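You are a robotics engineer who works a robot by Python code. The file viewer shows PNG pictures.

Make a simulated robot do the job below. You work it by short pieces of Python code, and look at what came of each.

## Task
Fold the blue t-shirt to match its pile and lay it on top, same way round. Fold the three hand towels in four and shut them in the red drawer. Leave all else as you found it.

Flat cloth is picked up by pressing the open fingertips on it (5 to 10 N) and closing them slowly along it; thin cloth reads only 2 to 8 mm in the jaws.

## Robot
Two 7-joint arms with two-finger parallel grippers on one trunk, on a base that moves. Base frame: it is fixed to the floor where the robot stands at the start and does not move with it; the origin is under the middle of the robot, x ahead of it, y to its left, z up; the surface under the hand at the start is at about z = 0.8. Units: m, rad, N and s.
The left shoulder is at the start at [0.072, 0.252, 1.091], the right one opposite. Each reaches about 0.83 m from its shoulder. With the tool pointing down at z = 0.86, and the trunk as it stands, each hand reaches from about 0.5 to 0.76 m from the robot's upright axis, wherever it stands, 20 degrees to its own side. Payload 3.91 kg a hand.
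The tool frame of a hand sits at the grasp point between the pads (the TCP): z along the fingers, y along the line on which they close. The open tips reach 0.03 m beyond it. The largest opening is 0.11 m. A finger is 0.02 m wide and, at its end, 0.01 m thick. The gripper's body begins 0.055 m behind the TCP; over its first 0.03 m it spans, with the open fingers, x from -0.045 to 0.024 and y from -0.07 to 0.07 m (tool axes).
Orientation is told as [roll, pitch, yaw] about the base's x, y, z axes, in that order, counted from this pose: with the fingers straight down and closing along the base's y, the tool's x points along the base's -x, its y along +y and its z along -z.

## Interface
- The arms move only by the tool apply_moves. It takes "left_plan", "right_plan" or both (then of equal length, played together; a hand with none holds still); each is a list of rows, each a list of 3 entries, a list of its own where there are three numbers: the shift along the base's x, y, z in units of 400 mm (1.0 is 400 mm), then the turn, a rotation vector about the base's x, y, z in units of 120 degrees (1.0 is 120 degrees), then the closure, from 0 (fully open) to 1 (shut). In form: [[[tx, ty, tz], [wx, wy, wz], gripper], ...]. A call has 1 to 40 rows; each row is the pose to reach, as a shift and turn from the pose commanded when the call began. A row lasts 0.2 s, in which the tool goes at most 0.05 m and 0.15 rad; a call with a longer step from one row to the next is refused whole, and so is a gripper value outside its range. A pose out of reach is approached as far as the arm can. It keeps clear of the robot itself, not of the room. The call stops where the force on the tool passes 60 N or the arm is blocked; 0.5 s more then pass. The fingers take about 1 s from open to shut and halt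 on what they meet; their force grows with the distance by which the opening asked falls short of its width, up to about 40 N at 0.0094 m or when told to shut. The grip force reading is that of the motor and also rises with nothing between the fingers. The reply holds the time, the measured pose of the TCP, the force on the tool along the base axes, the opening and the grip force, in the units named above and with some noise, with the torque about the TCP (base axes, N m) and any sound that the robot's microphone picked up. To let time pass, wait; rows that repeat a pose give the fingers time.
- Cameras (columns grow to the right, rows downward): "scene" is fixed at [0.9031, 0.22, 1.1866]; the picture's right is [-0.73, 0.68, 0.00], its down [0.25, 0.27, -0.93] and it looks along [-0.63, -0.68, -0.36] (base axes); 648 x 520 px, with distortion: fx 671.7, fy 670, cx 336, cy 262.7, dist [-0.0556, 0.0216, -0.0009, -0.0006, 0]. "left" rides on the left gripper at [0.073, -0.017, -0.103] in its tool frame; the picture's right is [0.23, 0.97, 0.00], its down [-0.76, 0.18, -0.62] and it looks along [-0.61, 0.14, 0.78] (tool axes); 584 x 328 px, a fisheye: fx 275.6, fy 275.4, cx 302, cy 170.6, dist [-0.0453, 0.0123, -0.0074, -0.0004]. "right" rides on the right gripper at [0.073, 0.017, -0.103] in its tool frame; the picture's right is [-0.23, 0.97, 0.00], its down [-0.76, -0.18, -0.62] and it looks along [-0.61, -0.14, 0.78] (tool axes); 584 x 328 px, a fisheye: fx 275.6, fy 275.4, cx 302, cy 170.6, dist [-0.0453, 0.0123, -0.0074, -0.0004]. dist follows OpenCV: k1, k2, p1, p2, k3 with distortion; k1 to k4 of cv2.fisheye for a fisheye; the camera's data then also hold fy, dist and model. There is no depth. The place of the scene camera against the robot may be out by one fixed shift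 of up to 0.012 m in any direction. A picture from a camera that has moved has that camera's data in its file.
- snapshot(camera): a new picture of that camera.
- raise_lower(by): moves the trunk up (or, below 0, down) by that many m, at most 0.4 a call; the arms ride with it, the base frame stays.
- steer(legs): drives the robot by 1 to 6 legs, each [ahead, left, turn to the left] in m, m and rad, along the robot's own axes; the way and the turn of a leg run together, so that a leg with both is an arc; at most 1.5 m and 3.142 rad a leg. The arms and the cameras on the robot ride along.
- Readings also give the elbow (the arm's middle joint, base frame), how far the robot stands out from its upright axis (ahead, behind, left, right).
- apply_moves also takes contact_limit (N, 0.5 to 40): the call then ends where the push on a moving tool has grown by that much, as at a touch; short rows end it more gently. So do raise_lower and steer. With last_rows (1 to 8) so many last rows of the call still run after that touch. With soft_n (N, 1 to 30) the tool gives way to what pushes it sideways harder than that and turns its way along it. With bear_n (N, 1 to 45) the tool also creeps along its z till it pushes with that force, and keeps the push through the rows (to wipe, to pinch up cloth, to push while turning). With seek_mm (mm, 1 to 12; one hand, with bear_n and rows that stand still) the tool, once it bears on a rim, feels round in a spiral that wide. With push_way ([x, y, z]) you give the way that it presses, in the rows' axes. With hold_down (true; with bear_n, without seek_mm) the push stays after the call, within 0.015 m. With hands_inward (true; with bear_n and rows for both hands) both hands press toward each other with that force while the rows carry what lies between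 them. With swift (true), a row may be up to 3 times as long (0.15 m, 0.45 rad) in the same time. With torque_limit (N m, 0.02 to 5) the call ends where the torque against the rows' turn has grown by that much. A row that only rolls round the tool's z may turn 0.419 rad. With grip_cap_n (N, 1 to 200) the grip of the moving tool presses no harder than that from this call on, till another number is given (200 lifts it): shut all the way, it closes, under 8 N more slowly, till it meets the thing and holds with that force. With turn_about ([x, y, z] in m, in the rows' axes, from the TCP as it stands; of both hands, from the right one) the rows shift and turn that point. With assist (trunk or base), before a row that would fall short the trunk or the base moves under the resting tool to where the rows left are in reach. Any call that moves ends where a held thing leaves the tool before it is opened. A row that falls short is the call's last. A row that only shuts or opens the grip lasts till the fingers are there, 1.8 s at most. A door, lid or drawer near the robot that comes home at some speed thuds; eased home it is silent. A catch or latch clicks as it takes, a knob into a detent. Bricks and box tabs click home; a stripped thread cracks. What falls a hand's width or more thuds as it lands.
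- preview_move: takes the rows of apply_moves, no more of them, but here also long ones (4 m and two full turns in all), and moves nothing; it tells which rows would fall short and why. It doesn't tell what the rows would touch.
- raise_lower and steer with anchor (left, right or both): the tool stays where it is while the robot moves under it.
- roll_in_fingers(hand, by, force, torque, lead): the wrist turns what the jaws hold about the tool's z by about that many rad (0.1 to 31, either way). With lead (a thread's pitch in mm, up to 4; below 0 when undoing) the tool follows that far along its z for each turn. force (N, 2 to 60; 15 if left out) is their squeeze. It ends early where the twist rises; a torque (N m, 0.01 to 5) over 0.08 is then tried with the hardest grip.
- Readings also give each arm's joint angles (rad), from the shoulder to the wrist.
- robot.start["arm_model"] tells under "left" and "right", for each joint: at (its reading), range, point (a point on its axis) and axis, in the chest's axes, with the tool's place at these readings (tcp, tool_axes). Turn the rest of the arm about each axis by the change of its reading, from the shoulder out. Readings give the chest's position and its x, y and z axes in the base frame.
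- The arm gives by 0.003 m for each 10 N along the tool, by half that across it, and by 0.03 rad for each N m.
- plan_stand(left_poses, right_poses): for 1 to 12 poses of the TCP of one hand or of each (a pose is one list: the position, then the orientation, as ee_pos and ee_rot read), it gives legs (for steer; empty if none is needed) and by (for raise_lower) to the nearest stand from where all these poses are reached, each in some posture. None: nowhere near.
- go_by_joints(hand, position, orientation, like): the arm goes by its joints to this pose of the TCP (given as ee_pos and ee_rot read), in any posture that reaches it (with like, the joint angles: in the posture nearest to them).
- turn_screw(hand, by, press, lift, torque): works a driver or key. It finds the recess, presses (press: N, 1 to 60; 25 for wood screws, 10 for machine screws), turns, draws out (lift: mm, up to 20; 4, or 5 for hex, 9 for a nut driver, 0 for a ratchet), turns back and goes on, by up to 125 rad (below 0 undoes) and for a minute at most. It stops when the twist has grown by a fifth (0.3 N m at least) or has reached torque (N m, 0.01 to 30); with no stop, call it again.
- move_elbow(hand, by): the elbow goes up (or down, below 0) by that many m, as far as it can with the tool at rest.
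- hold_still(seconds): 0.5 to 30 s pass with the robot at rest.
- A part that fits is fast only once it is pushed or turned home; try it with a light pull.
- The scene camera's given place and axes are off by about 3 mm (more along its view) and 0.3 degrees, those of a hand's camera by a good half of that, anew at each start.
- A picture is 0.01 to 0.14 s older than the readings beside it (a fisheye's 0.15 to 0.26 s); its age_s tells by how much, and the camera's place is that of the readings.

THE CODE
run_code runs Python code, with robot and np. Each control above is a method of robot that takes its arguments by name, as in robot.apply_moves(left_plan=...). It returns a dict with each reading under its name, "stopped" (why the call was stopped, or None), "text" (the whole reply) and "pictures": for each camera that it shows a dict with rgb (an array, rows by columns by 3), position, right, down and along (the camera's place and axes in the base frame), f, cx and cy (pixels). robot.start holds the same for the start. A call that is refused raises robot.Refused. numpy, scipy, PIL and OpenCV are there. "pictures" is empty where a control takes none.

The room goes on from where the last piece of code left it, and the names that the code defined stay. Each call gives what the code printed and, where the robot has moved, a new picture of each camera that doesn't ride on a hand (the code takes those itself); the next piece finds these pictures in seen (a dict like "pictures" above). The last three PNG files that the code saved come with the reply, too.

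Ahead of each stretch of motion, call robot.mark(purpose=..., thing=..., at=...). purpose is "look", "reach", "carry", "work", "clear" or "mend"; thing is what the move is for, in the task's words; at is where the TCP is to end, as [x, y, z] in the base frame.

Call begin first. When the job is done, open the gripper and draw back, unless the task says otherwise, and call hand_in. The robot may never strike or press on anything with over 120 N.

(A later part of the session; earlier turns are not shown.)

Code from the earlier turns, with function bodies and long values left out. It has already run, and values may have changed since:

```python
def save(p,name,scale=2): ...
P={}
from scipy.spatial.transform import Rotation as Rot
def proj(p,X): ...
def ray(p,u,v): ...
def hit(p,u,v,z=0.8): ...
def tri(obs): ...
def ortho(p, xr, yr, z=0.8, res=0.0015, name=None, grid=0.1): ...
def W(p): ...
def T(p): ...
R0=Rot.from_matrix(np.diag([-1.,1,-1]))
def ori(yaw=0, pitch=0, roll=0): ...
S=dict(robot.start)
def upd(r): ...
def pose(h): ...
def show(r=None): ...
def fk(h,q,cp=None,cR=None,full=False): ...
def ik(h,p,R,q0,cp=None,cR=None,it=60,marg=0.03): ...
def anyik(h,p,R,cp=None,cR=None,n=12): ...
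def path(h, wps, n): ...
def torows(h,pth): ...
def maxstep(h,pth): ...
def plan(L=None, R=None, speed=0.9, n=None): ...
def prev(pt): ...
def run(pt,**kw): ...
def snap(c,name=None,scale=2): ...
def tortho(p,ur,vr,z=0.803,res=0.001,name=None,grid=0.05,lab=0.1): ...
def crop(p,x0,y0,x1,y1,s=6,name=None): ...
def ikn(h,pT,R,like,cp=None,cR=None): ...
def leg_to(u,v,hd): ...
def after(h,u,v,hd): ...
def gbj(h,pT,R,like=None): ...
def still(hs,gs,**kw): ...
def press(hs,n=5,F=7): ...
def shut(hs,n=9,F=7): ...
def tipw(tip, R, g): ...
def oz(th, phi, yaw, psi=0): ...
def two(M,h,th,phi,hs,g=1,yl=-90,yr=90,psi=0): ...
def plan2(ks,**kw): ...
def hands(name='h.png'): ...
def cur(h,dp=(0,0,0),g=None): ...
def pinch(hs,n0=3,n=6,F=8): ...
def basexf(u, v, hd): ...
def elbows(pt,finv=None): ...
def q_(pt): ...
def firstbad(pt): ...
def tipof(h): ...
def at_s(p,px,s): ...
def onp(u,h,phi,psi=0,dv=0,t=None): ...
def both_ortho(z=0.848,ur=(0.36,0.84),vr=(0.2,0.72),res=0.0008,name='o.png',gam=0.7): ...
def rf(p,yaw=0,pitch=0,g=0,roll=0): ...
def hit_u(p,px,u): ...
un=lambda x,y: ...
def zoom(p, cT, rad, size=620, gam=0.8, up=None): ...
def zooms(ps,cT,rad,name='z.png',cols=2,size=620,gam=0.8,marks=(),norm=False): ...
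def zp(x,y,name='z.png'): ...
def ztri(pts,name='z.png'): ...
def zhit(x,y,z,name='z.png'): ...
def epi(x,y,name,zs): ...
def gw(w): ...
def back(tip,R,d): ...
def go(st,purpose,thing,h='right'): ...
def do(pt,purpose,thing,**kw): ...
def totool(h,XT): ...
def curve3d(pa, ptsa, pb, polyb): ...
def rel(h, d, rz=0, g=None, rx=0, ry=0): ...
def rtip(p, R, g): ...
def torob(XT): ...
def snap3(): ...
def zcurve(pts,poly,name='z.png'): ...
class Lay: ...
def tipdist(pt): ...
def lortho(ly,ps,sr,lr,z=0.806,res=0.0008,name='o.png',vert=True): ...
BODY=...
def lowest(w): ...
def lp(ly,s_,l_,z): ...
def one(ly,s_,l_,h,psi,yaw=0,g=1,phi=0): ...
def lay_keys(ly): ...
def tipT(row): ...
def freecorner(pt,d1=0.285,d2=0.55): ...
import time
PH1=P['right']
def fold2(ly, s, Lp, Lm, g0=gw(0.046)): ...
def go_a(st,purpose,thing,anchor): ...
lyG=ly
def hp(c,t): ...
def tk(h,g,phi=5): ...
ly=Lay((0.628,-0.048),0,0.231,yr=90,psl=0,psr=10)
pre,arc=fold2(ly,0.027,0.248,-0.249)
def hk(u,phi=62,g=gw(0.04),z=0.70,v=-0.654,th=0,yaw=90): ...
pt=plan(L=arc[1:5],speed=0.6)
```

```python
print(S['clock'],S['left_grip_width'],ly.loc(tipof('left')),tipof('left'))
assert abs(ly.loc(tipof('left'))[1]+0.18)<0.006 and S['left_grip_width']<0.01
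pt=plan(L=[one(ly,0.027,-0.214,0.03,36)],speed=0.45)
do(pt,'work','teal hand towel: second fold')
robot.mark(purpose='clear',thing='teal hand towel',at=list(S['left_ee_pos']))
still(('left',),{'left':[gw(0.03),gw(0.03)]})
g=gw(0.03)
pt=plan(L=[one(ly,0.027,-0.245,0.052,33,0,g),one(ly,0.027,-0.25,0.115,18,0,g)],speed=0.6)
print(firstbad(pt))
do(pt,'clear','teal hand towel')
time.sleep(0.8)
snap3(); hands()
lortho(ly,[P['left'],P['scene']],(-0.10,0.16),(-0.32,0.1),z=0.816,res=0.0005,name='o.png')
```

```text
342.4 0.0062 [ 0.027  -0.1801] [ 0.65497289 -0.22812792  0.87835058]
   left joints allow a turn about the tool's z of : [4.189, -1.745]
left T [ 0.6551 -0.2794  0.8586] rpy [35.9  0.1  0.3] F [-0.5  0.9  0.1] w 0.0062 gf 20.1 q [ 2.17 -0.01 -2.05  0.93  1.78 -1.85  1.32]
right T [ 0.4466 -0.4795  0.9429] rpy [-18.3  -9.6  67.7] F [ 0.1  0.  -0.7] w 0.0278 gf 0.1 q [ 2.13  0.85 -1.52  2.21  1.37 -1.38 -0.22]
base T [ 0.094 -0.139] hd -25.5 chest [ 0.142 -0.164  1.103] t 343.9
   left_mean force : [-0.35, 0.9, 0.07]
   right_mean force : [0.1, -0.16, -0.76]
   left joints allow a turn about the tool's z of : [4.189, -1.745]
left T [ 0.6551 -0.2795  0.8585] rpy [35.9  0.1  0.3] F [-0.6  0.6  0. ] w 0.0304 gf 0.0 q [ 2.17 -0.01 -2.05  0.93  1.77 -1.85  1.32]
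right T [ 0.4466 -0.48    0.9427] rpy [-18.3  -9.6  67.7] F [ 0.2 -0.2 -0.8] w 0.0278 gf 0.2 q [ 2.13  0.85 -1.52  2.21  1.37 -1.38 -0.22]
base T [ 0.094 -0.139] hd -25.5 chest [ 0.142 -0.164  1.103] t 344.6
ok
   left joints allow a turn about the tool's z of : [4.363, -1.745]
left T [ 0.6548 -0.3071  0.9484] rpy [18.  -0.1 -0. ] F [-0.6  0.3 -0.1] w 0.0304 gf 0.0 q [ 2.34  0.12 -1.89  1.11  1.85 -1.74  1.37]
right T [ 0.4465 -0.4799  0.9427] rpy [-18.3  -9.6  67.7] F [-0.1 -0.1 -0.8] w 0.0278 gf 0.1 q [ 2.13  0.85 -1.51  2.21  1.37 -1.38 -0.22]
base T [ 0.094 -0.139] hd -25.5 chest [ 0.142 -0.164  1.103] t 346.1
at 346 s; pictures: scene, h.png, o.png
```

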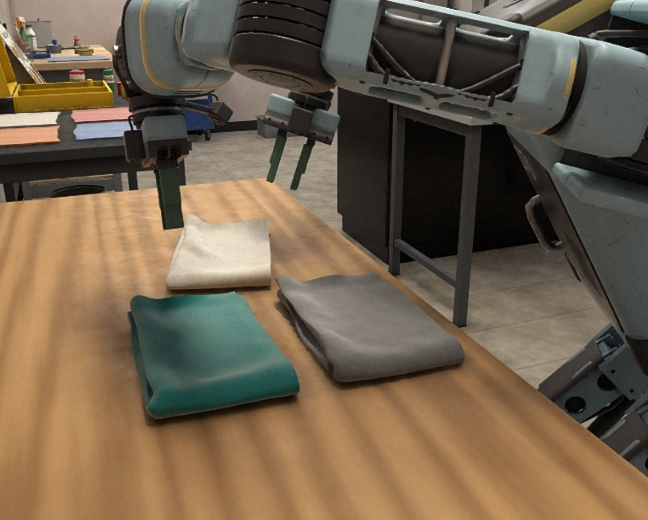

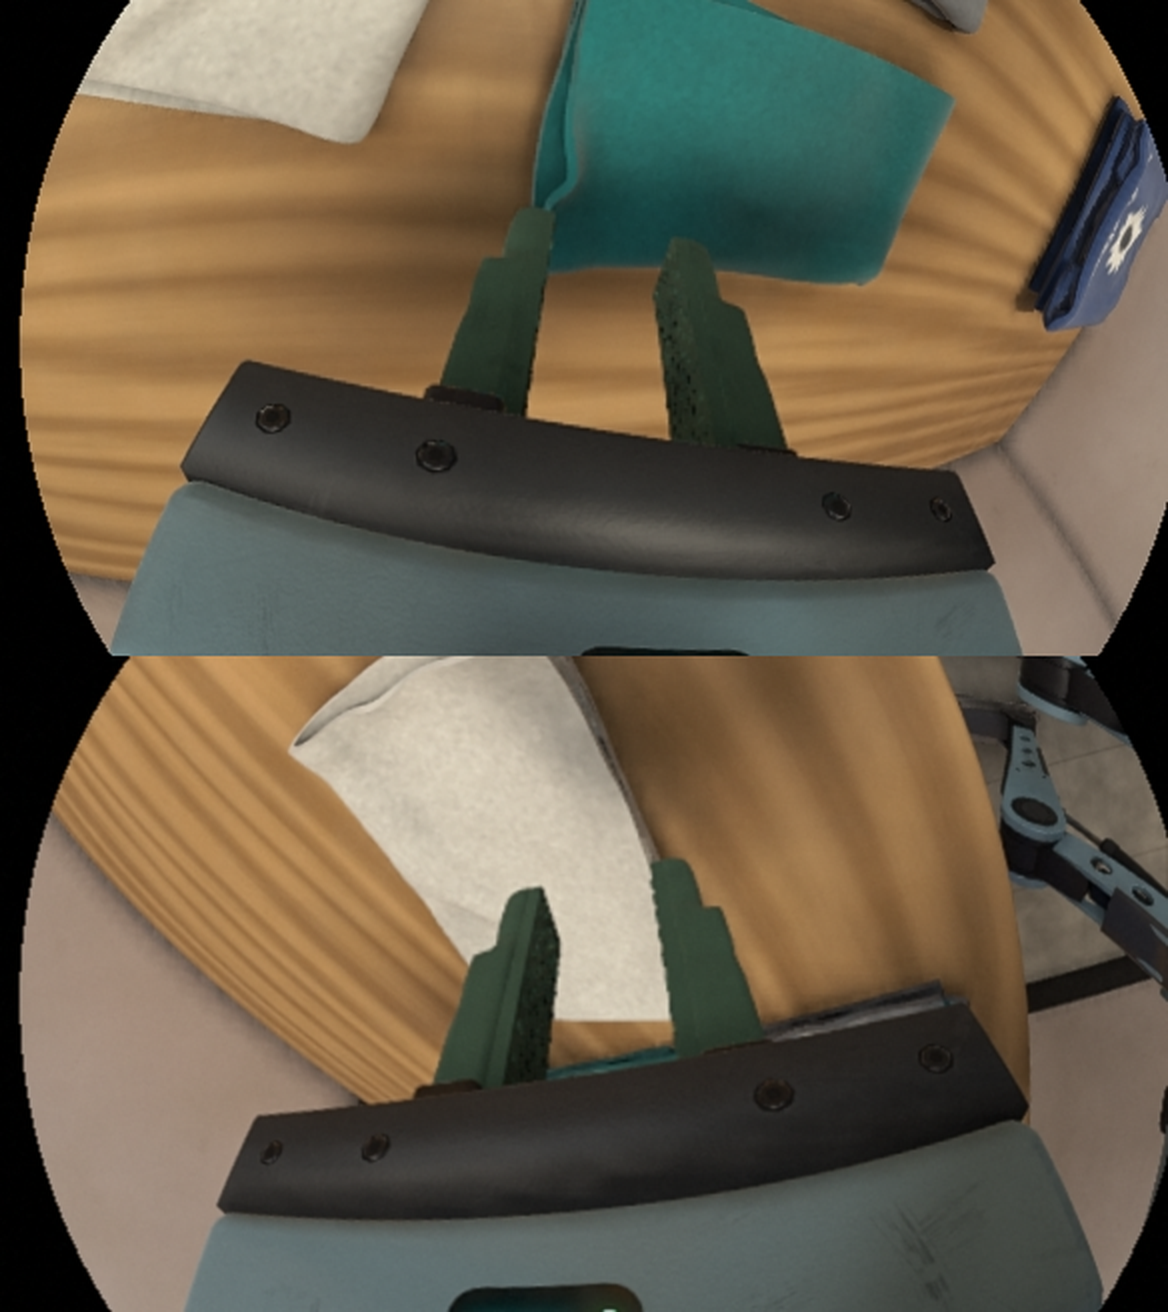

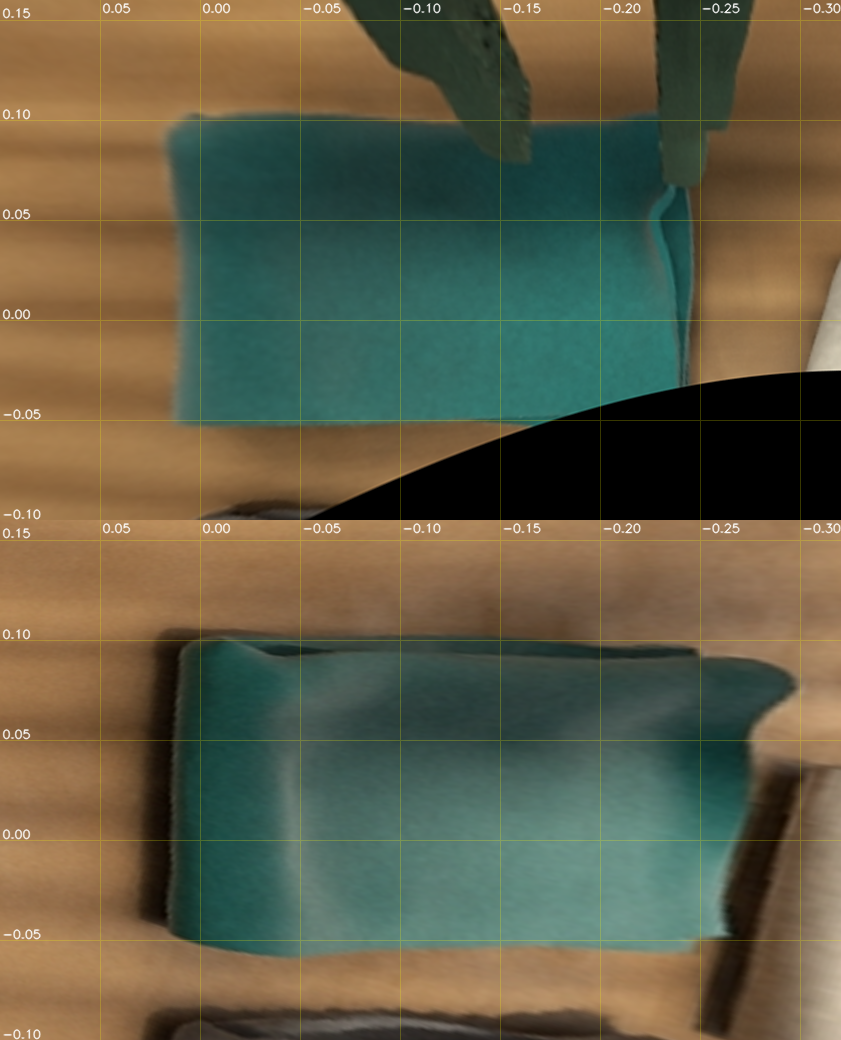

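```python
lyT=ly; lyB=Lay((0.55,-0.34),-15,0.23)
def hk(u,phi=62,g=gw(0.04),z=0.70,v=-0.654,psi=-20): return tipw([u,v,z],oz(0,phi,90,psi),g)
def pv(Rs,sp=2.2):
    try:
        pt=plan(R=Rs,speed=sp); fb=firstbad(pt)
        return 'ok' if fb=='ok' else fb[0][6:]
    except Exception as e: return 'EXC '+str(e)[:80]
def dk(u,v,z,psi=0,th=0,phi=0,g=1): return tipw([u,v,z],oz(th,phi,0,psi),g)
for st in [(0.04,0.0,-8),(0.04,-0.03,-5),(0.02,0.02,-15),(0.06,0.03,-12),(0.0,-0.02,-10)]:
    f,finv=basexf(*st)
    print(st)
    print('   pull',pv([f(k) for k in [hk(0.27,v=-0.56,z=0.90,phi=35),hk(0.2,z=0.78,phi=55),hk(0.325),hk(0.02)]]))
    for nm,l_,s_,e in [('grey',lyG,0.03,0.007),('teal',lyT,0.025,0.012),('beige',lyB,0.047,0.01)]:
        ks=[one(l_,s_,e-0.015,0.06,-12),one(l_,s_,e-0.015,0.005,-12),one(l_,s_,e-0.1,0.18,-5),one(l_,s_,e-0.22,0.30,0,phi=15),dk(0.2,-0.75,1.08,0),dk(0.2,-0.78,0.90,0),dk(0.2,-0.55,0.68,-12)]
        print('  ',nm,pv([f(k) for k in ks]))
```

```text
(0.04, 0.0, -8)
   pull rows 6-27/40 joint 4 at its end (1 is at the sh tcp [ 0.31 -0.6   0.94] wrist [ 0.24 -0.56  1.11] short 0.024
   grey rows 24-33/40 joint 1, 6 at its end (1 is at the tcp [ 0.21 -0.72  1.13] wrist [ 0.19 -0.71  1.32] short 0.028
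   teal rows 4-34/40 the arm would meet the other arm tcp [ 0.59 -0.41  0.94] wrist [ 0.55 -0.38  1.12] short 0.007
   beige rows 25-33/40 joint 1, 6 at its end (1 is at the tcp [ 0.19 -0.87  1.13] wrist [ 0.17 -0.86  1.32] short 0.013
(0.04, -0.03, -5)
   pull rows 5-40/40 joint 4 at its end (1 is at the sh tcp [ 0.32 -0.57  0.94] wrist [ 0.25 -0.54  1.11] short 0.025
   grey rows 24-34/40 joint 1, 6 at its end (1 is at the tcp [ 0.2  -0.69  1.13] wrist [ 0.17 -0.68  1.32] short 0.037
   teal rows 5-35/40 the arm would meet the other arm tcp [ 0.6  -0.4   0.93] wrist [ 0.56 -0.37  1.12] short 0.022
   beige rows 25-34/40 joint 1, 6 at its end (1 is at the tcp [ 0.2  -0.84  1.13] wrist [ 0.17 -0.82  1.32] short 0.015
(0.02, 0.02, -15)
   pull ok
   grey rows 26-31/40 joint 1, 6 at its end (1 is at the tcp [ 0.2  -0.84  1.12] wrist [ 0.18 -0.84  1.31] short 0.056
   teal rows 4-31/40 the arm would meet the other arm tcp [ 0.6  -0.38  0.94] wrist [ 0.56 -0.36  1.12] short 0.022
   beige rows 27-30/40 joint 1, 6 at its end (1 is at the tcp [ 0.18 -0.91  1.12] wrist [ 0.17 -0.91  1.31] short 0.009
(0.06, 0.03, -12)
   pull rows 7-17/40 joint 4 at its end (1 is at the sh tcp [ 0.3  -0.62  0.94] wrist [ 0.23 -0.58  1.11] short 0.012
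   grey rows 24-33/40 joint 1, 6 at its end (1 is at the tcp [ 0.23 -0.73  1.13] wrist [ 0.2  -0.73  1.32] short 0.006
   teal rows 5-33/40 the arm would meet the other arm tcp [ 0.6  -0.38  0.93] wrist [ 0.57 -0.35  1.12] short 0.031
   beige rows 26-32/40 joint 1, 6 at its end (1 is at the tcp [ 0.15 -0.9   1.12] wrist [ 0.13 -0.89  1.31] short 0.046
(0.0, -0.02, -10)
   pull rows 8-22/40 joint 4 at its end (1 is at the sh tcp [ 0.29 -0.64  0.94] wrist [ 0.21 -0.58  1.1 ] short 0.028
   grey rows 25-32/40 joint 1, 6 at its end (1 is at the tcp [ 0.22 -0.76  1.13] wrist [ 0.2  -0.76  1.31] short 0.023
   teal rows 4-33/40 the arm would meet the other arm tcp [ 0.6  -0.4   0.94] wrist [ 0.56 -0.37  1.12] short 0.015
   beige rows 27-31/40 joint 1, 6 at its end (1 is at the tcp [ 0.17 -0.88  1.12] wrist [ 0.16 -0.87  1.31] short 0.038
at 346 s; pictures: scene
```

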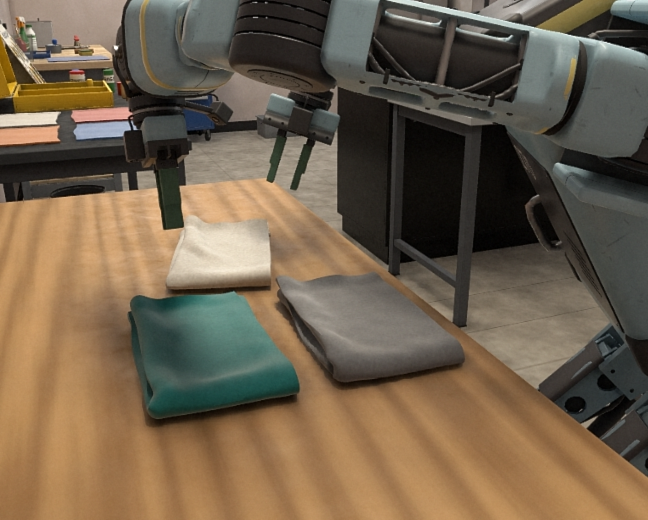

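```python
park=lambda: rtip([0.40,0.42,1.0],oz(0,10,0,0),gw(0.03))
def pv(Rs,sp=2.2):
    try:
        pt=plan(R=Rs,L=[park()]*len(Rs),speed=sp); fb=firstbad(pt)
        return 'ok' if fb=='ok' else fb
    except Exception as e: return 'EXC '+str(e)[:80]
for st in [(0.04,0.0,-8),(0.04,0.02,-12),(0.02,0.02,-15),(0.05,0.03,-15)]:
    f,finv=basexf(*st)
    print(st)
    print('   pull',pv([f(k) for k in [hk(0.33,v=-0.66,z=0.92,phi=20,psi=-8),hk(0.19,v=-0.68,z=0.80,phi=48,psi=-15),hk(0.325),hk(0.02)]]))
    for nm,l_,s_,e in [('grey',lyG,0.03,0.007),('teal',lyT,0.025,0.012),('beige',lyB,0.047,0.01)]:
        ks=[one(l_,s_,e-0.015,0.2,-5),one(l_,s_,e-0.015,0.005,-12),one(l_,s_,e-0.1,0.18,-8),one(l_,s_,e-0.22,0.30,-10,phi=18),dk(0.2,-0.75,1.06,-22),dk(0.2,-0.78,0.90,-12),dk(0.2,-0.55,0.68,-12)]
        print('  ',nm,pv([f(k) for k in ks]))
```

```text
(0.04, 0.0, -8)
   pull ok
   grey ['right rows 25-35/40 joint 1, 6 at its end (1 is at the tcp [ 0.22 -0.7   1.12] wrist [ 0.21 -0.64  1.3 ] short 0.039']
   teal ["right rows 9-34/40 the arm would meet the robot's bod tcp [ 0.66 -0.37  1.03] wrist [ 0.67 -0.35  1.22] short 0.003"]
   beige ['right rows 27-33/40 joint 1, 6 at its end (1 is at the tcp [ 0.16 -0.87  1.12] wrist [ 0.16 -0.8   1.3 ] short 0.042']
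(0.04, 0.02, -12)
   pull ok
   grey ['right rows 26-33/40 joint 1, 6 at its end (1 is at the tcp [ 0.22 -0.75  1.12] wrist [ 0.21 -0.69  1.3 ] short 0.034']
   teal ["right rows 8-32/40 the arm would meet the robot's bod tcp [ 0.67 -0.35  1.03] wrist [ 0.66 -0.33  1.22] short 0.003"]
   beige ['right rows 28-31/40 joint 1, 6 at its end (1 is at the tcp [ 0.14 -0.9   1.11] wrist [ 0.14 -0.83  1.29] short 0.034']
(0.02, 0.02, -15)
   pull ok
   grey ['right rows 28-30/40 joint 1, 6 at its end (1 is at the tcp [ 0.18 -0.85  1.11] wrist [ 0.18 -0.78  1.29] short 0.064']
   teal ["right rows 7-17/40 the arm would meet the robot's bod tcp [ 0.69 -0.33  1.03] wrist [ 0.67 -0.31  1.22] short 0.019"]
   beige ok
(0.05, 0.03, -15)
   pull ok
   grey ['right rows 26-31/40 joint 1, 6 at its end (1 is at the tcp [ 0.22 -0.77  1.12] wrist [ 0.21 -0.71  1.3 ] short 0.027']
   teal ["right rows 8-31/40 the arm would meet the robot's bod tcp [ 0.67 -0.33  1.03] wrist [ 0.67 -0.31  1.22] short 0.014"]
   beige ok
at 346 s; pictures: scene
```

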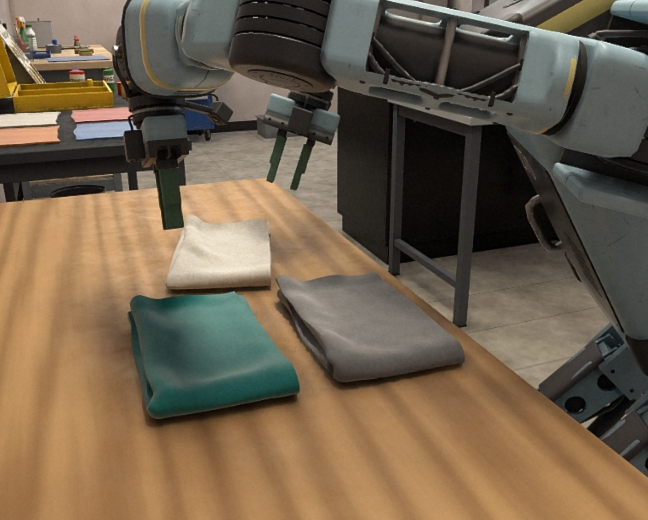

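```python
st=(0.05,0.0,-9)
go(st,'reach','red drawer: stand beside it')
Rs=[hk(0.33,v=-0.66,z=0.92,phi=20,psi=-8),hk(0.17,v=-0.68,z=0.80,phi=48,psi=-15),hk(0.17,v=-0.665,z=0.75,phi=58,psi=-18)]
pk=park()
c0=cur('left')
def mix(a,b,t):
    from scipy.spatial.transform import Slerp
    return (np.asarray(a[0])*(1-t)+np.asarray(b[0])*t, Slerp([0,1],Rot.concatenate([a[1],b[1]]))([t])[0], a[2]*(1-t)+b[2]*t)
pt=plan(R=Rs,L=[mix(c0,pk,0.7),mix(c0,pk,0.95),pk],speed=0.9)
print(firstbad(pt),len(pt['right']))
# clearance of the right hand from the table's edge along the path
def bodypts(row): 
    p,R,g=row
    return np.array([T(x) for x in (np.asarray(p)+(R*R0).apply(BODY))])
mn=[]
for row in pt['right']:
    q=bodypts(row); d=np.hypot(np.maximum(0.335-q[:,0],0),np.maximum(q[:,2]-0.804,0)); mn.append(round(float(d.min()),3))
print(mn); print(BODY)
```

```text
left T [6.312e-01 7.000e-04 9.478e-01] rpy [18.1 -0.1 16.7] F [-0.9  0.6  0. ] w 0.0304 gf 0.2 q [ 2.34  0.12 -1.89  1.11  1.85 -1.74  1.37]
right T [ 0.4813 -0.2244  0.943 ] rpy [-18.3  -9.6  84.3] F [ 0.7  0.2 -0.7] w 0.0278 gf 0.0 q [ 2.13  0.85 -1.51  2.21  1.37 -1.38 -0.22]
base T [0.049 0.   ] hd -8.8 chest [ 0.099 -0.009  1.103] t 348.1
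['right rows 23-23/23 joint 2, 7 at its end (1 is at the tcp [ 0.15 -0.66  0.77] wrist [-0.01 -0.6   0.86] short 0.01'] 23
[0.166, 0.167, 0.168, 0.169, 0.169, 0.17, 0.171, 0.171, 0.171, 0.17, 0.172, 0.175, 0.181, 0.188, 0.196, 0.202, 0.199, 0.195, 0.194, 0.196, 0.195, 0.192, 0.188]
[[-0.045 -0.072 -0.055]
 [-0.045 -0.072 -0.085]
 [-0.045  0.072 -0.055]
 [-0.045  0.072 -0.085]
 [ 0.024 -0.072 -0.055]
 [ 0.024 -0.072 -0.085]
 [ 0.024  0.072 -0.055]
 [ 0.024  0.072 -0.085]
 [-0.05  -0.075 -0.12 ]
 [-0.05   0.075 -0.12 ]
 [ 0.03  -0.075 -0.12 ]
 [ 0.03   0.075 -0.12 ]
 [ 0.055 -0.04  -0.085]
 [ 0.055 -0.04  -0.125]
 [ 0.055  0.04  -0.085]
 [ 0.055  0.04  -0.125]
 [ 0.1   -0.04  -0.085]
 [ 0.1   -0.04  -0.125]
 [ 0.1    0.04  -0.085]
 [ 0.1    0.04  -0.125]]
at 348 s; pictures: scene
```

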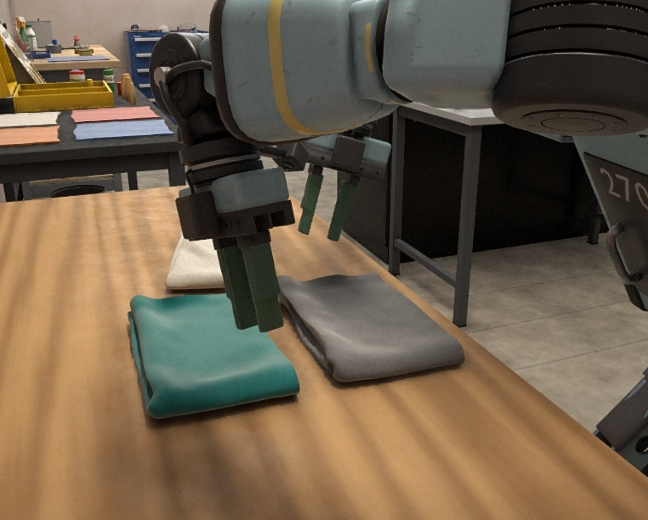

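```python
def hk2(u,v,z,phi,psi,yaw=90,g=gw(0.04)): return tipw([u,v,z],oz(0,phi,yaw,psi),g)
import itertools
for phi,psi,yaw in itertools.product((55,68),(-10,-25,-38),(90,)):
    Rs=[hk2(0.33,-0.64,0.92,20,psi*0.5,yaw),hk2(0.20,-0.64,0.80,phi-12,psi,yaw),hk2(0.23,-0.64,0.73,phi,psi,yaw),hk2(0.325,-0.654,0.70,phi,psi,yaw),hk2(0.0,-0.654,0.70,phi,psi,yaw)]
    print(phi,psi,yaw,pv(Rs,sp=1.3))
print(S['right_joint angles'])
```

```text
55 -10 90 ['right rows 37-40/40 joint 2, 7 at its end (1 is at the tcp [ 0.14 -0.65  0.72] wrist [-0.01 -0.62  0.82] short 0.015']
55 -25 90 ['right rows 28-40/40 joint 2, 3 at its end (1 is at the tcp [ 0.29 -0.64  0.72] wrist [ 0.15 -0.56  0.82] short 0.01']
55 -38 90 ok
68 -10 90 ['right rows 25-40/40 joint 2, 7 at its end (1 is at the tcp [ 0.2  -0.63  0.75] wrist [ 0.03 -0.6   0.82] short 0.033']
68 -25 90 ok
68 -38 90 ok
[2.133, 0.848, -1.513, 2.208, 1.367, -1.384, -0.216]
at 348 s; pictures: scene
```

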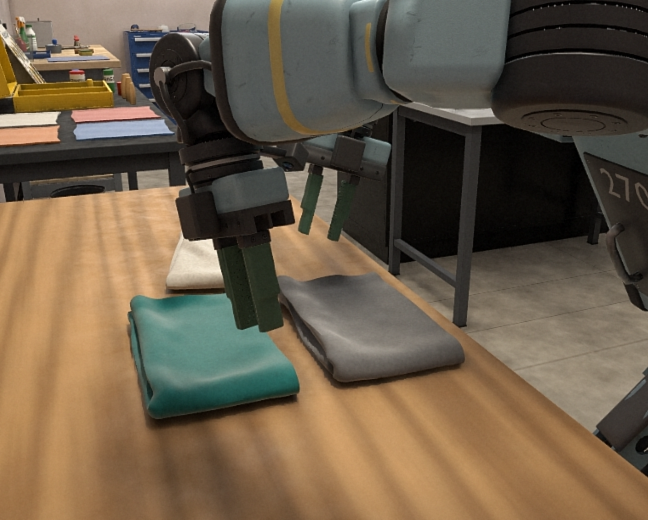

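```python
c=elbows.__code__; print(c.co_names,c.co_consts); c=ikn.__code__; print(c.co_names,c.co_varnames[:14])
phi,psi,yaw=68,-30,90
Rs=[hk2(0.33,-0.64,0.92,20,psi*0.5,yaw),hk2(0.20,-0.64,0.80,phi-12,psi,yaw),hk2(0.23,-0.64,0.73,phi,psi,yaw),hk2(0.325,-0.654,0.70,phi,psi,yaw),hk2(0.0,-0.654,0.70,phi,psi,yaw)]
pt=plan(R=Rs,L=[park()]*len(Rs),speed=1.3)
print(q_(pt))
try: print(elbows(pt))
except Exception as e: print(e)
```

```text
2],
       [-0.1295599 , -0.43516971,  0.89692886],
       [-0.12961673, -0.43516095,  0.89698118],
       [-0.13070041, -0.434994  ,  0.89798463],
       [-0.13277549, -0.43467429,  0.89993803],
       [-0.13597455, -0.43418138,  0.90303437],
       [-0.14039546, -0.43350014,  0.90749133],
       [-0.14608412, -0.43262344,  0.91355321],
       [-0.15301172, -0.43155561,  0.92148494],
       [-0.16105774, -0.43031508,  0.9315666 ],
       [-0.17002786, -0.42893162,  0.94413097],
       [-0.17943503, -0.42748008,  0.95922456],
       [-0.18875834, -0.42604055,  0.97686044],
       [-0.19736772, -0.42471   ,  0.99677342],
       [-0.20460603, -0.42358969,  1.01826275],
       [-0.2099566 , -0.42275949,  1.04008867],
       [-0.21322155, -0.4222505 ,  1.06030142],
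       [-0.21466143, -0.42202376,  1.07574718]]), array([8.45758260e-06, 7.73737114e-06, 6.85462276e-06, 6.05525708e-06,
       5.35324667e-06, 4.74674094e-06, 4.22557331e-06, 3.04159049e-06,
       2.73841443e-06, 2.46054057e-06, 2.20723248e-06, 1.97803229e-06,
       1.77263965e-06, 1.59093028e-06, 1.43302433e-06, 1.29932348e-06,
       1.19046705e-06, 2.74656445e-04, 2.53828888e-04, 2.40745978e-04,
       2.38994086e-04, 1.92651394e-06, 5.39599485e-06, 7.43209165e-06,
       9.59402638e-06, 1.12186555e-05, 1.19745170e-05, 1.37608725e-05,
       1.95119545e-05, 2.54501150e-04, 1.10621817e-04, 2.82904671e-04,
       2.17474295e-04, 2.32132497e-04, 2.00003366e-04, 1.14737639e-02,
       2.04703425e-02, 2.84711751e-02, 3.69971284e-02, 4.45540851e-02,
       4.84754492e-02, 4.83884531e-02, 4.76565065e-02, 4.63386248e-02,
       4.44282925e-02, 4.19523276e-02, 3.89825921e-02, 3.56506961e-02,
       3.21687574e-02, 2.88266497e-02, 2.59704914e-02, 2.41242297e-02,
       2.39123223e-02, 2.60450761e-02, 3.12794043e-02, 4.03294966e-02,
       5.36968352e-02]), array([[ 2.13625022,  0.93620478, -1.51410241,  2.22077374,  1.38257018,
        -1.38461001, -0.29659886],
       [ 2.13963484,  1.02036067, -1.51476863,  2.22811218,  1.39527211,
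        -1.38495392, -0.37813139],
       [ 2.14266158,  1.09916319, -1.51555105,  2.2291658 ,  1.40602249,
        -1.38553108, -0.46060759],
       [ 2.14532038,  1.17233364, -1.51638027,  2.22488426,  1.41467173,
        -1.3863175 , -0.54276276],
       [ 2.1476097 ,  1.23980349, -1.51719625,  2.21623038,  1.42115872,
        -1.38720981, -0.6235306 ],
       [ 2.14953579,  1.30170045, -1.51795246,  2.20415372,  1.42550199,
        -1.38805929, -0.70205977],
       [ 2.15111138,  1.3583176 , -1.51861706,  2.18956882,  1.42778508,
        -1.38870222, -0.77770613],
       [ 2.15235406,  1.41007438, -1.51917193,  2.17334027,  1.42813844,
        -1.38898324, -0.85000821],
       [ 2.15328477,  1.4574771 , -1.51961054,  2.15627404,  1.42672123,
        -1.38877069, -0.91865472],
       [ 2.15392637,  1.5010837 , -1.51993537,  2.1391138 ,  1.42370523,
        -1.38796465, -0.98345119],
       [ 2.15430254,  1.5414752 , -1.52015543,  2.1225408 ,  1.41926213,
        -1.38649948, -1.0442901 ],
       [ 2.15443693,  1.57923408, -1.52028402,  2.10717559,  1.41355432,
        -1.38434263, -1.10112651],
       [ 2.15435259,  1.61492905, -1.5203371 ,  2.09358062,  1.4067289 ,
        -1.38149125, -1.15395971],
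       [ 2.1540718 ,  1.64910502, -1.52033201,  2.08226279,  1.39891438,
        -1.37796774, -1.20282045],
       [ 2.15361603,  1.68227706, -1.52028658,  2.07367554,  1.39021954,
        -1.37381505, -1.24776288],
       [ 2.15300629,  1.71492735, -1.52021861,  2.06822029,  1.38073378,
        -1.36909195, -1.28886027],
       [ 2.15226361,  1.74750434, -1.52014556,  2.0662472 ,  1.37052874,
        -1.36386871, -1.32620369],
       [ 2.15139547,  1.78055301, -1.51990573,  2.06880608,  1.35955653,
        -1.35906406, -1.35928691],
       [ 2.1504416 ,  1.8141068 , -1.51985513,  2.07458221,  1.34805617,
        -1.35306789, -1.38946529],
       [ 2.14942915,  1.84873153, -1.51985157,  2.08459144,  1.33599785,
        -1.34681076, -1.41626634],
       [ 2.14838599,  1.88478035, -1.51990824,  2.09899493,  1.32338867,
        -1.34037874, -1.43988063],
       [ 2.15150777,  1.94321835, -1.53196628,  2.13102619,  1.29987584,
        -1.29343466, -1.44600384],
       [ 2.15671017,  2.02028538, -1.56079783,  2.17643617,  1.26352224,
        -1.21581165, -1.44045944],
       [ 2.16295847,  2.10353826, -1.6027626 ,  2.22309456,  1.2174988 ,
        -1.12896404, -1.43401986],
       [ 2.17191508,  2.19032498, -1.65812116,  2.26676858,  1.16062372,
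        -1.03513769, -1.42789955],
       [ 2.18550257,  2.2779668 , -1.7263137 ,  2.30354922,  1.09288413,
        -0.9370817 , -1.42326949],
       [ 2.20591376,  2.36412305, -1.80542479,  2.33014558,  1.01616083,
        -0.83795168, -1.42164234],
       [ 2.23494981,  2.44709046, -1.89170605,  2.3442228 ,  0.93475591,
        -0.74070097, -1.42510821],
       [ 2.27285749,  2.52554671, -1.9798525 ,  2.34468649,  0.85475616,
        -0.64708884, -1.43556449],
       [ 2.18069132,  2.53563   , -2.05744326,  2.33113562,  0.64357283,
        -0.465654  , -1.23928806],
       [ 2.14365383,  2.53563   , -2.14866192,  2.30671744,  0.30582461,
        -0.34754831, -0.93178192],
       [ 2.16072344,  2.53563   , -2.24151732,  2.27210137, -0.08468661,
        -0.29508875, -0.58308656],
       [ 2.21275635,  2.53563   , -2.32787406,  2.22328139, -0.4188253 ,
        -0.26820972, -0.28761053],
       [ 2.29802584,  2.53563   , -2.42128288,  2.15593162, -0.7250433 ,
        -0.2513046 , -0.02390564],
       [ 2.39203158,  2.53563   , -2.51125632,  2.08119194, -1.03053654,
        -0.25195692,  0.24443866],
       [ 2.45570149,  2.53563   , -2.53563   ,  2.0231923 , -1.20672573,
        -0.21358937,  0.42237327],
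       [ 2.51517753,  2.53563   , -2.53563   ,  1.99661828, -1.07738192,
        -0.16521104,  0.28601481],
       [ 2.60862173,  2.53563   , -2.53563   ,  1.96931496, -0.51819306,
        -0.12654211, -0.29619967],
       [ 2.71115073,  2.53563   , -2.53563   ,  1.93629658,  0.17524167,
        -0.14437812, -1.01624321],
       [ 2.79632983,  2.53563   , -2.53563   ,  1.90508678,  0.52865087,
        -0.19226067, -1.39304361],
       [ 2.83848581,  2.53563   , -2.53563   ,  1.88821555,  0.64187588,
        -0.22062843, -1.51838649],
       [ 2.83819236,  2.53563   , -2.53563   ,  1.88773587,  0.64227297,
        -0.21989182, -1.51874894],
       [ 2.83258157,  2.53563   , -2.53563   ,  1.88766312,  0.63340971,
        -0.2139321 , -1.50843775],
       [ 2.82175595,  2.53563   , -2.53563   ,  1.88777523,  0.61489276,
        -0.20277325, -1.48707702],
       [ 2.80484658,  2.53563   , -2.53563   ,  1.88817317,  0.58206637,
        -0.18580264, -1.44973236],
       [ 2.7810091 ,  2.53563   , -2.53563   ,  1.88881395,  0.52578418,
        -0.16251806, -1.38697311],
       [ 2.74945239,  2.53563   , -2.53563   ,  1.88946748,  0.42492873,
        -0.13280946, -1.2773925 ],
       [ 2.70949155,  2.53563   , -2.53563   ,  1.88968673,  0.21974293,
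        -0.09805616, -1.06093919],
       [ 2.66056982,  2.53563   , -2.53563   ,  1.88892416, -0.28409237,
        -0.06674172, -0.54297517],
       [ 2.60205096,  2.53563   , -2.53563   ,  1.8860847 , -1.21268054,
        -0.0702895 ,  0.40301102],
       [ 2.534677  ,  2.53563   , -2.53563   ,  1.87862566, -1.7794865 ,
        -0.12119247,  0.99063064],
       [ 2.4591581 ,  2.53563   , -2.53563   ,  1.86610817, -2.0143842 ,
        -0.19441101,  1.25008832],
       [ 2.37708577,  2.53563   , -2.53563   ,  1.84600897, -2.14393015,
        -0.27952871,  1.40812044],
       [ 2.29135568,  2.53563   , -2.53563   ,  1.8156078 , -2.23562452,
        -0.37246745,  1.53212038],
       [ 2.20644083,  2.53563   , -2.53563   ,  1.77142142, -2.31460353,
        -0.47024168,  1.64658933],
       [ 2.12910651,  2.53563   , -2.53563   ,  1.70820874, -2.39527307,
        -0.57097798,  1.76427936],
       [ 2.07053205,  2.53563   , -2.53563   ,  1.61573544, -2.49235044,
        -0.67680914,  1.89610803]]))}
at 348 s; pictures: scene
```

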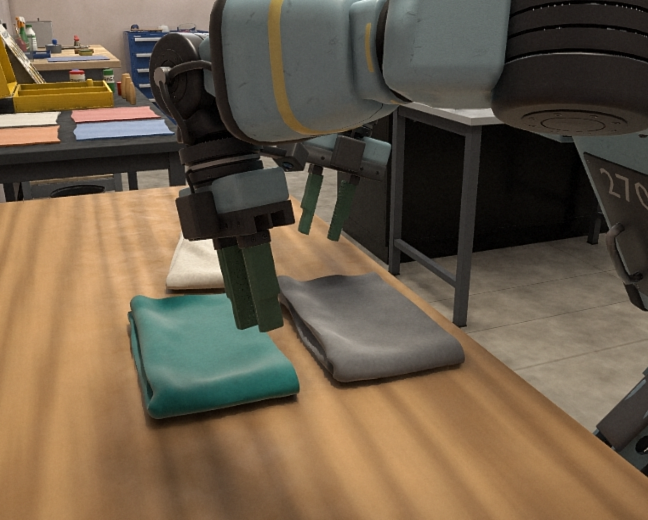

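```python
def qrange(pt):
    e=elbows(pt); q=e['right'][2]; return np.round(q.min(0),2),np.round(q.max(0),2),round(float(e['right'][1].max()),3)
for st in [(0.05,-0.02,-45),(0.04,-0.05,-50),(0.03,-0.08,-48)]:
    f,finv=basexf(*st)
    for phi,psi in [(65,-15),(65,-28)]:
        Rs=[f(k) for k in [hk2(0.20,-0.60,0.83,phi-25,psi),hk2(0.22,-0.63,0.735,phi-5,psi),hk2(0.325,-0.654,0.70,phi,psi),hk2(0.0,-0.654,0.70,phi,psi)]]
        print(st,phi,psi,pv(Rs,sp=1.3))
        print('     ',qrange(plan(R=Rs,speed=1.3)))
```

```text
(0.05, -0.02, -45) 65 -15 ok
      (array([-0.26,  0.88, -1.7 ,  1.5 , -0.36, -1.36, -1.1 ]), array([ 2.13,  1.36,  0.18,  2.29,  1.34,  0.46, -0.3 ]), 0.0)
(0.05, -0.02, -45) 65 -28 ok
      (array([ 0.98,  0.86, -1.77,  1.59, -1.63, -1.38, -0.74]), array([ 2.14,  1.54, -1.5 ,  2.35,  1.33, -0.51,  1.13]), 0.0)
(0.04, -0.05, -50) 65 -15 ok
      (array([-0.07,  0.75, -1.7 ,  1.49, -0.26, -1.37, -1.  ]), array([ 2.13,  1.19, -0.07,  2.26,  1.34,  0.35, -0.28]), 0.0)
(0.04, -0.05, -50) 65 -28 ok
      (array([ 0.98,  0.72, -1.79,  1.57, -1.55, -1.38, -0.69]), array([ 2.14,  1.47, -1.46,  2.32,  1.33, -0.5 ,  0.96]), 0.0)
(0.03, -0.08, -48) 65 -15 ok
      (array([-0.21,  0.79, -1.72,  1.6 , -0.81, -1.37, -0.87]), array([ 2.13,  1.2 ,  0.18,  2.34,  1.34,  0.37, -0.02]), 0.0)
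(0.03, -0.08, -48) 65 -28 ok
      (array([ 1.13,  0.73, -1.84,  1.66, -1.44, -1.39, -0.58]), array([ 2.14,  1.49, -1.52,  2.4 ,  1.33, -0.66,  0.83]), 0.0)
at 348 s; pictures: scene
```

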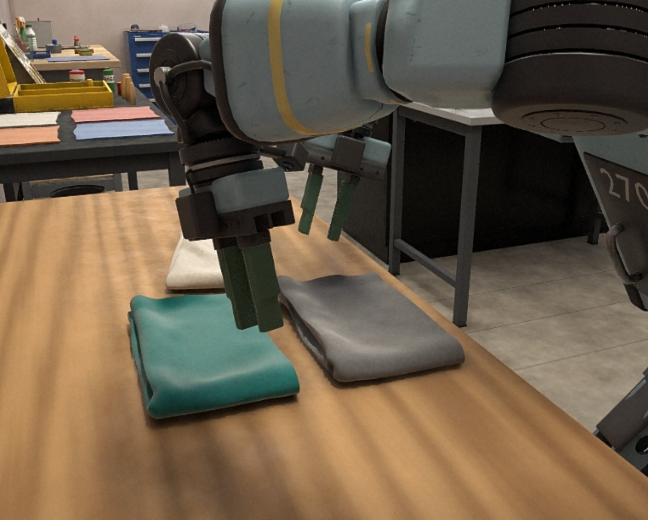

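```python
stD=(0.04,-0.05,-50)
go(stD,'reach','red drawer: face it')
Rs=[hk2(0.19,-0.585,0.83,38,-22),hk2(0.185,-0.60,0.755,56,-25)]
pk=park(); c0=cur('left')
pt=plan(R=Rs,L=[mix(c0,pk,0.7),pk],speed=0.9)
print(firstbad(pt),len(pt['right']))
do(pt,'reach','red drawer: its handle')
time.sleep(0.5)
snap3(); hands(); PD1=P['right']
zooms([PD1],(0.35,-0.654,0.62),0.33,'z.png',cols=1,size=1000,gam=0.7)
```

```text
left T [ 0.4814 -0.4335  0.9479] rpy [ 18.2   0.  -24.3] F [-0.3  0.7 -0.1] w 0.0304 gf 0.1 q [ 2.34  0.12 -1.89  1.11  1.85 -1.74  1.37]
right T [ 0.2205 -0.505   0.9427] rpy [-18.3  -9.6  43.3] F [ 0.1 -0.4 -0.8] w 0.0278 gf 0.0 q [ 2.13  0.85 -1.52  2.21  1.37 -1.38 -0.22]
base T [ 0.033 -0.051] hd -49.8 chest [ 0.073 -0.092  1.102] t 350.8
ok 9
   left joints allow a turn about the tool's z of : [3.665, -2.269]
   right joints allow a turn about the tool's z of : [5.585, -3.316]
left T [ 0.6087 -0.0815  1.0296] rpy [ -0.2 -10.3 -49.7] F [-0.4  0.8 -0.3] w 0.0304 gf 0.2 q [ 2.69  1.5  -1.76  2.17  1.72 -1.73  0.68]
right T [ 0.1628 -0.5874  0.7701] rpy [-58.6  13.6  69. ] F [ 0.4 -0.1 -0.4] w 0.0389 gf 0.1 q [ 1.5   1.18 -1.7   2.17 -0.26 -0.7  -0.27]
base T [ 0.033 -0.051] hd -49.8 chest [ 0.073 -0.092  1.102] t 353.2
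at 353 s; pictures: scene, h.png, z.png
```

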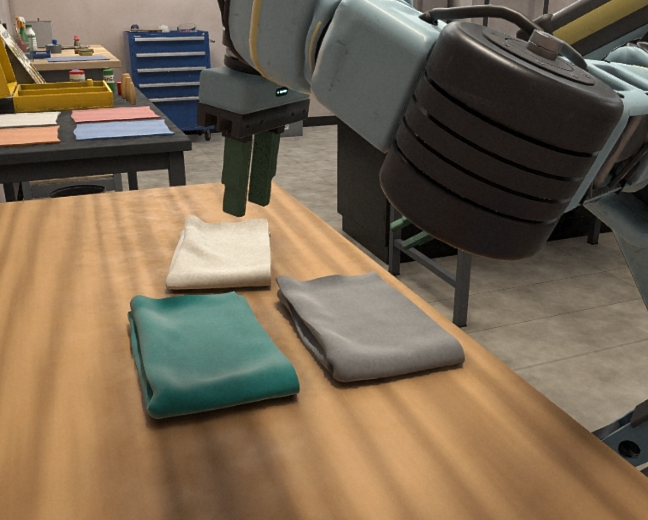

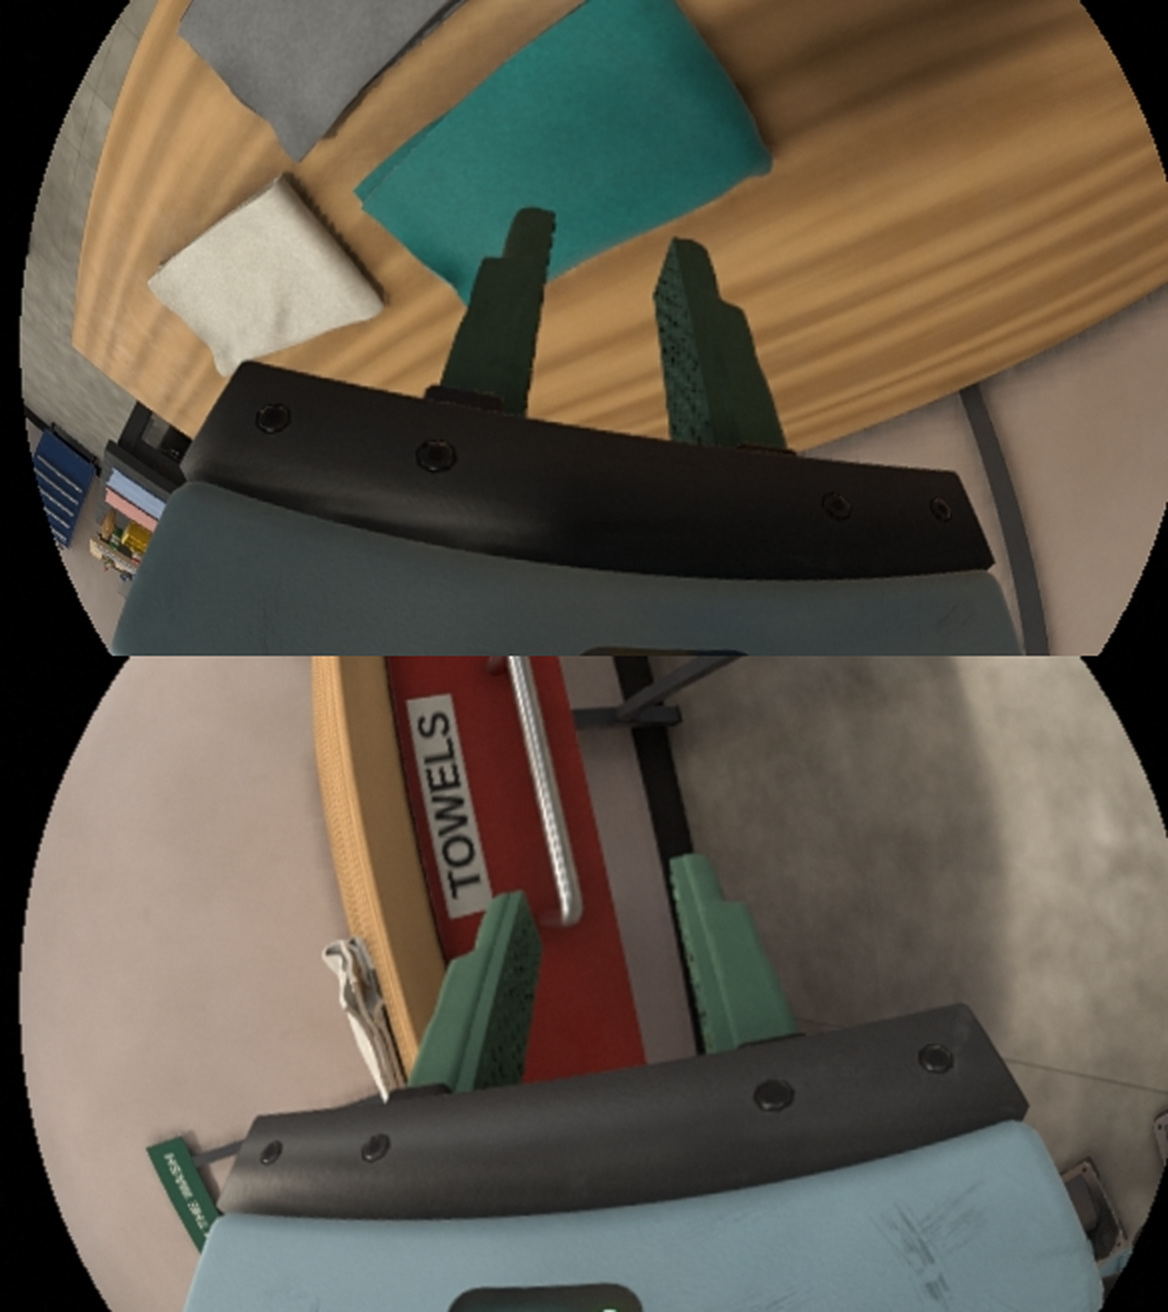

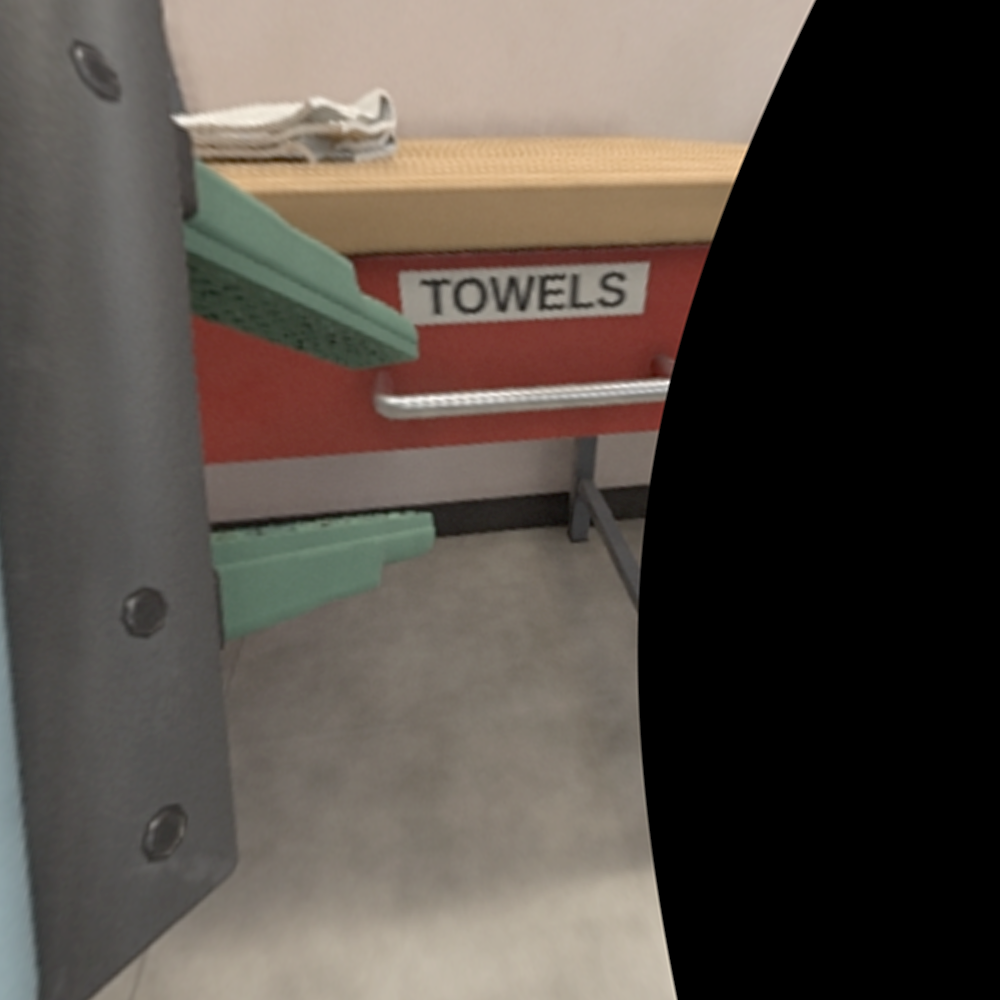

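```python
zooms([PD1,PH1],(0.32,-0.654,0.70),0.13,'z.png',cols=2,size=700,gam=0.7)
print(T(PD1['position']))
for nm,px in [('bar L',(570/2,(915-656)/2)),('bar R',(517/2,2/2)),('bar mid',(545/2,(790-656)/2))]:
    print(nm,[np.round(hit_u(PD1,px,u),3) for u in (0.305,0.315)])
for nm,px in [('top',(415/2,(830-656)/2)),('bottom',(600/2,(830-656)/2)),('bottom',(645/2,(1060-656)/2)),('post L',(548/2,(920-656)/2)),('post R',(497/2,(668-656)/2))]:
    print(nm,[np.round(hit_u(PD1,px,u),3) for u in (0.34,0.35,0.36)])
print('table edge top',np.round(T(hit(PD1,356/2,(830-656)/2,0.802)),3),' low',np.round(hit_u(PD1,(413/2,(830-656)/2),0.335),3))
```

```text
[ 0.05023884 -0.60894367  0.8252    ]
bar L [array([ 0.305, -0.59 ,  0.712]), array([ 0.315, -0.589,  0.708])]
bar R [array([ 0.305, -0.734,  0.711]), array([ 0.315, -0.739,  0.707])]
bar mid [array([ 0.305, -0.656,  0.711]), array([ 0.315, -0.658,  0.707])]
top [array([ 0.34 , -0.653,  0.774]), array([ 0.35 , -0.655,  0.772]), array([ 0.36 , -0.656,  0.77 ])]
bottom [array([ 0.34 , -0.633,  0.666]), array([ 0.35 , -0.634,  0.661]), array([ 0.36 , -0.635,  0.655])]
bottom [array([ 0.34 , -0.487,  0.668]), array([ 0.35 , -0.483,  0.662]), array([ 0.36 , -0.479,  0.657])]
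post L [array([ 0.34 , -0.588,  0.711]), array([ 0.35 , -0.587,  0.707]), array([ 0.36 , -0.587,  0.703])]
post R [array([ 0.34 , -0.744,  0.71 ]), array([ 0.35 , -0.749,  0.706]), array([ 0.36 , -0.754,  0.702])]
table edge top [ 0.383 -0.669  0.802]  low [ 0.335 -0.653  0.776]
at 353 s; pictures: z.png
```

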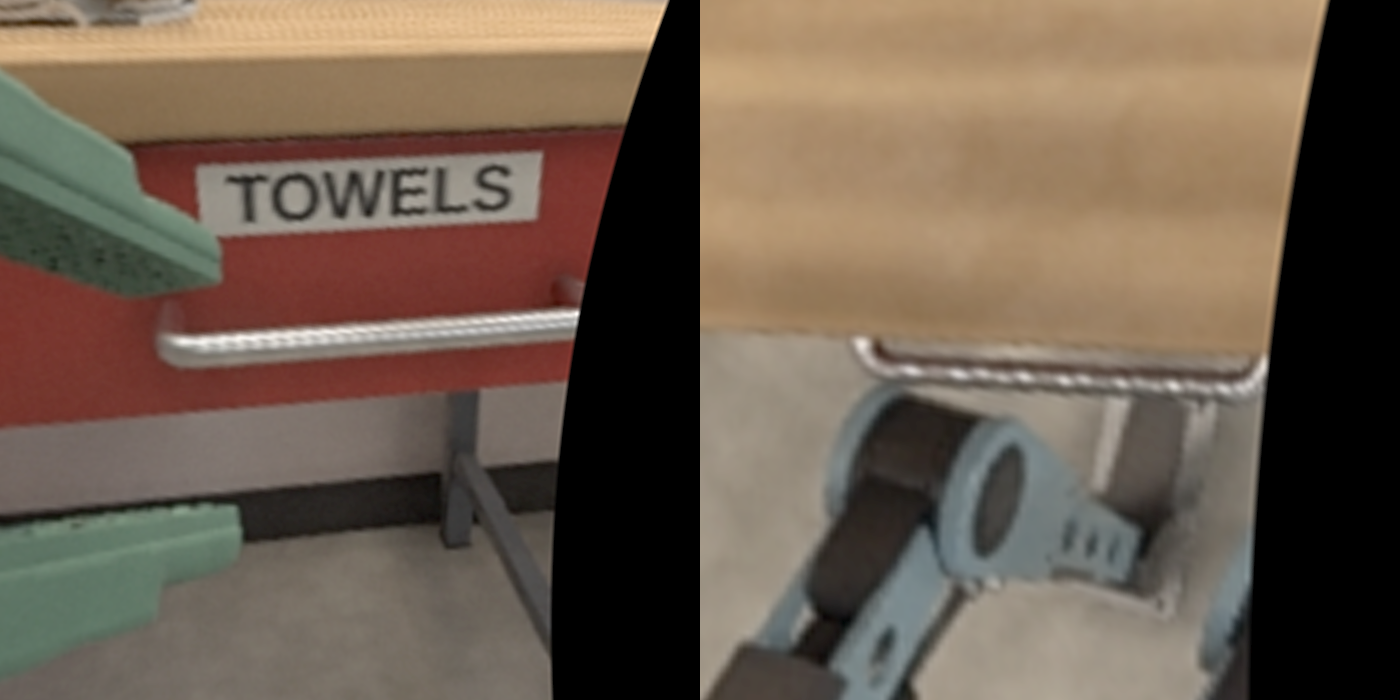

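```python
print('L bend',ztri([(172,349),(872,358)]))
for a in [(260,343),(370,335),(480,328),(560,323)]:
    best=None
    for t in np.linspace(0,1,81):
        b=(895+t*(1235-895),366+t*(391-366))
        X,e=ztri([a,b])
        if best is None or e[0]<best[1]: best=(X,e[0])
    print(a,best)
```

```text
L bend (array([ 0.3141, -0.5874,  0.7093]), [0.0032, 0.0032])
(260, 343) (array([ 0.3116, -0.6205,  0.7089]), 0.0002)
(370, 335) (array([ 0.3113, -0.6602,  0.709 ]), 0.0002)
(480, 328) (array([ 0.3105, -0.7004,  0.7095]), 0.0003)
(560, 323) (array([ 0.3097, -0.7299,  0.7101]), 0.0012)
at 353 s; pictures: none, as the robot has not moved
```

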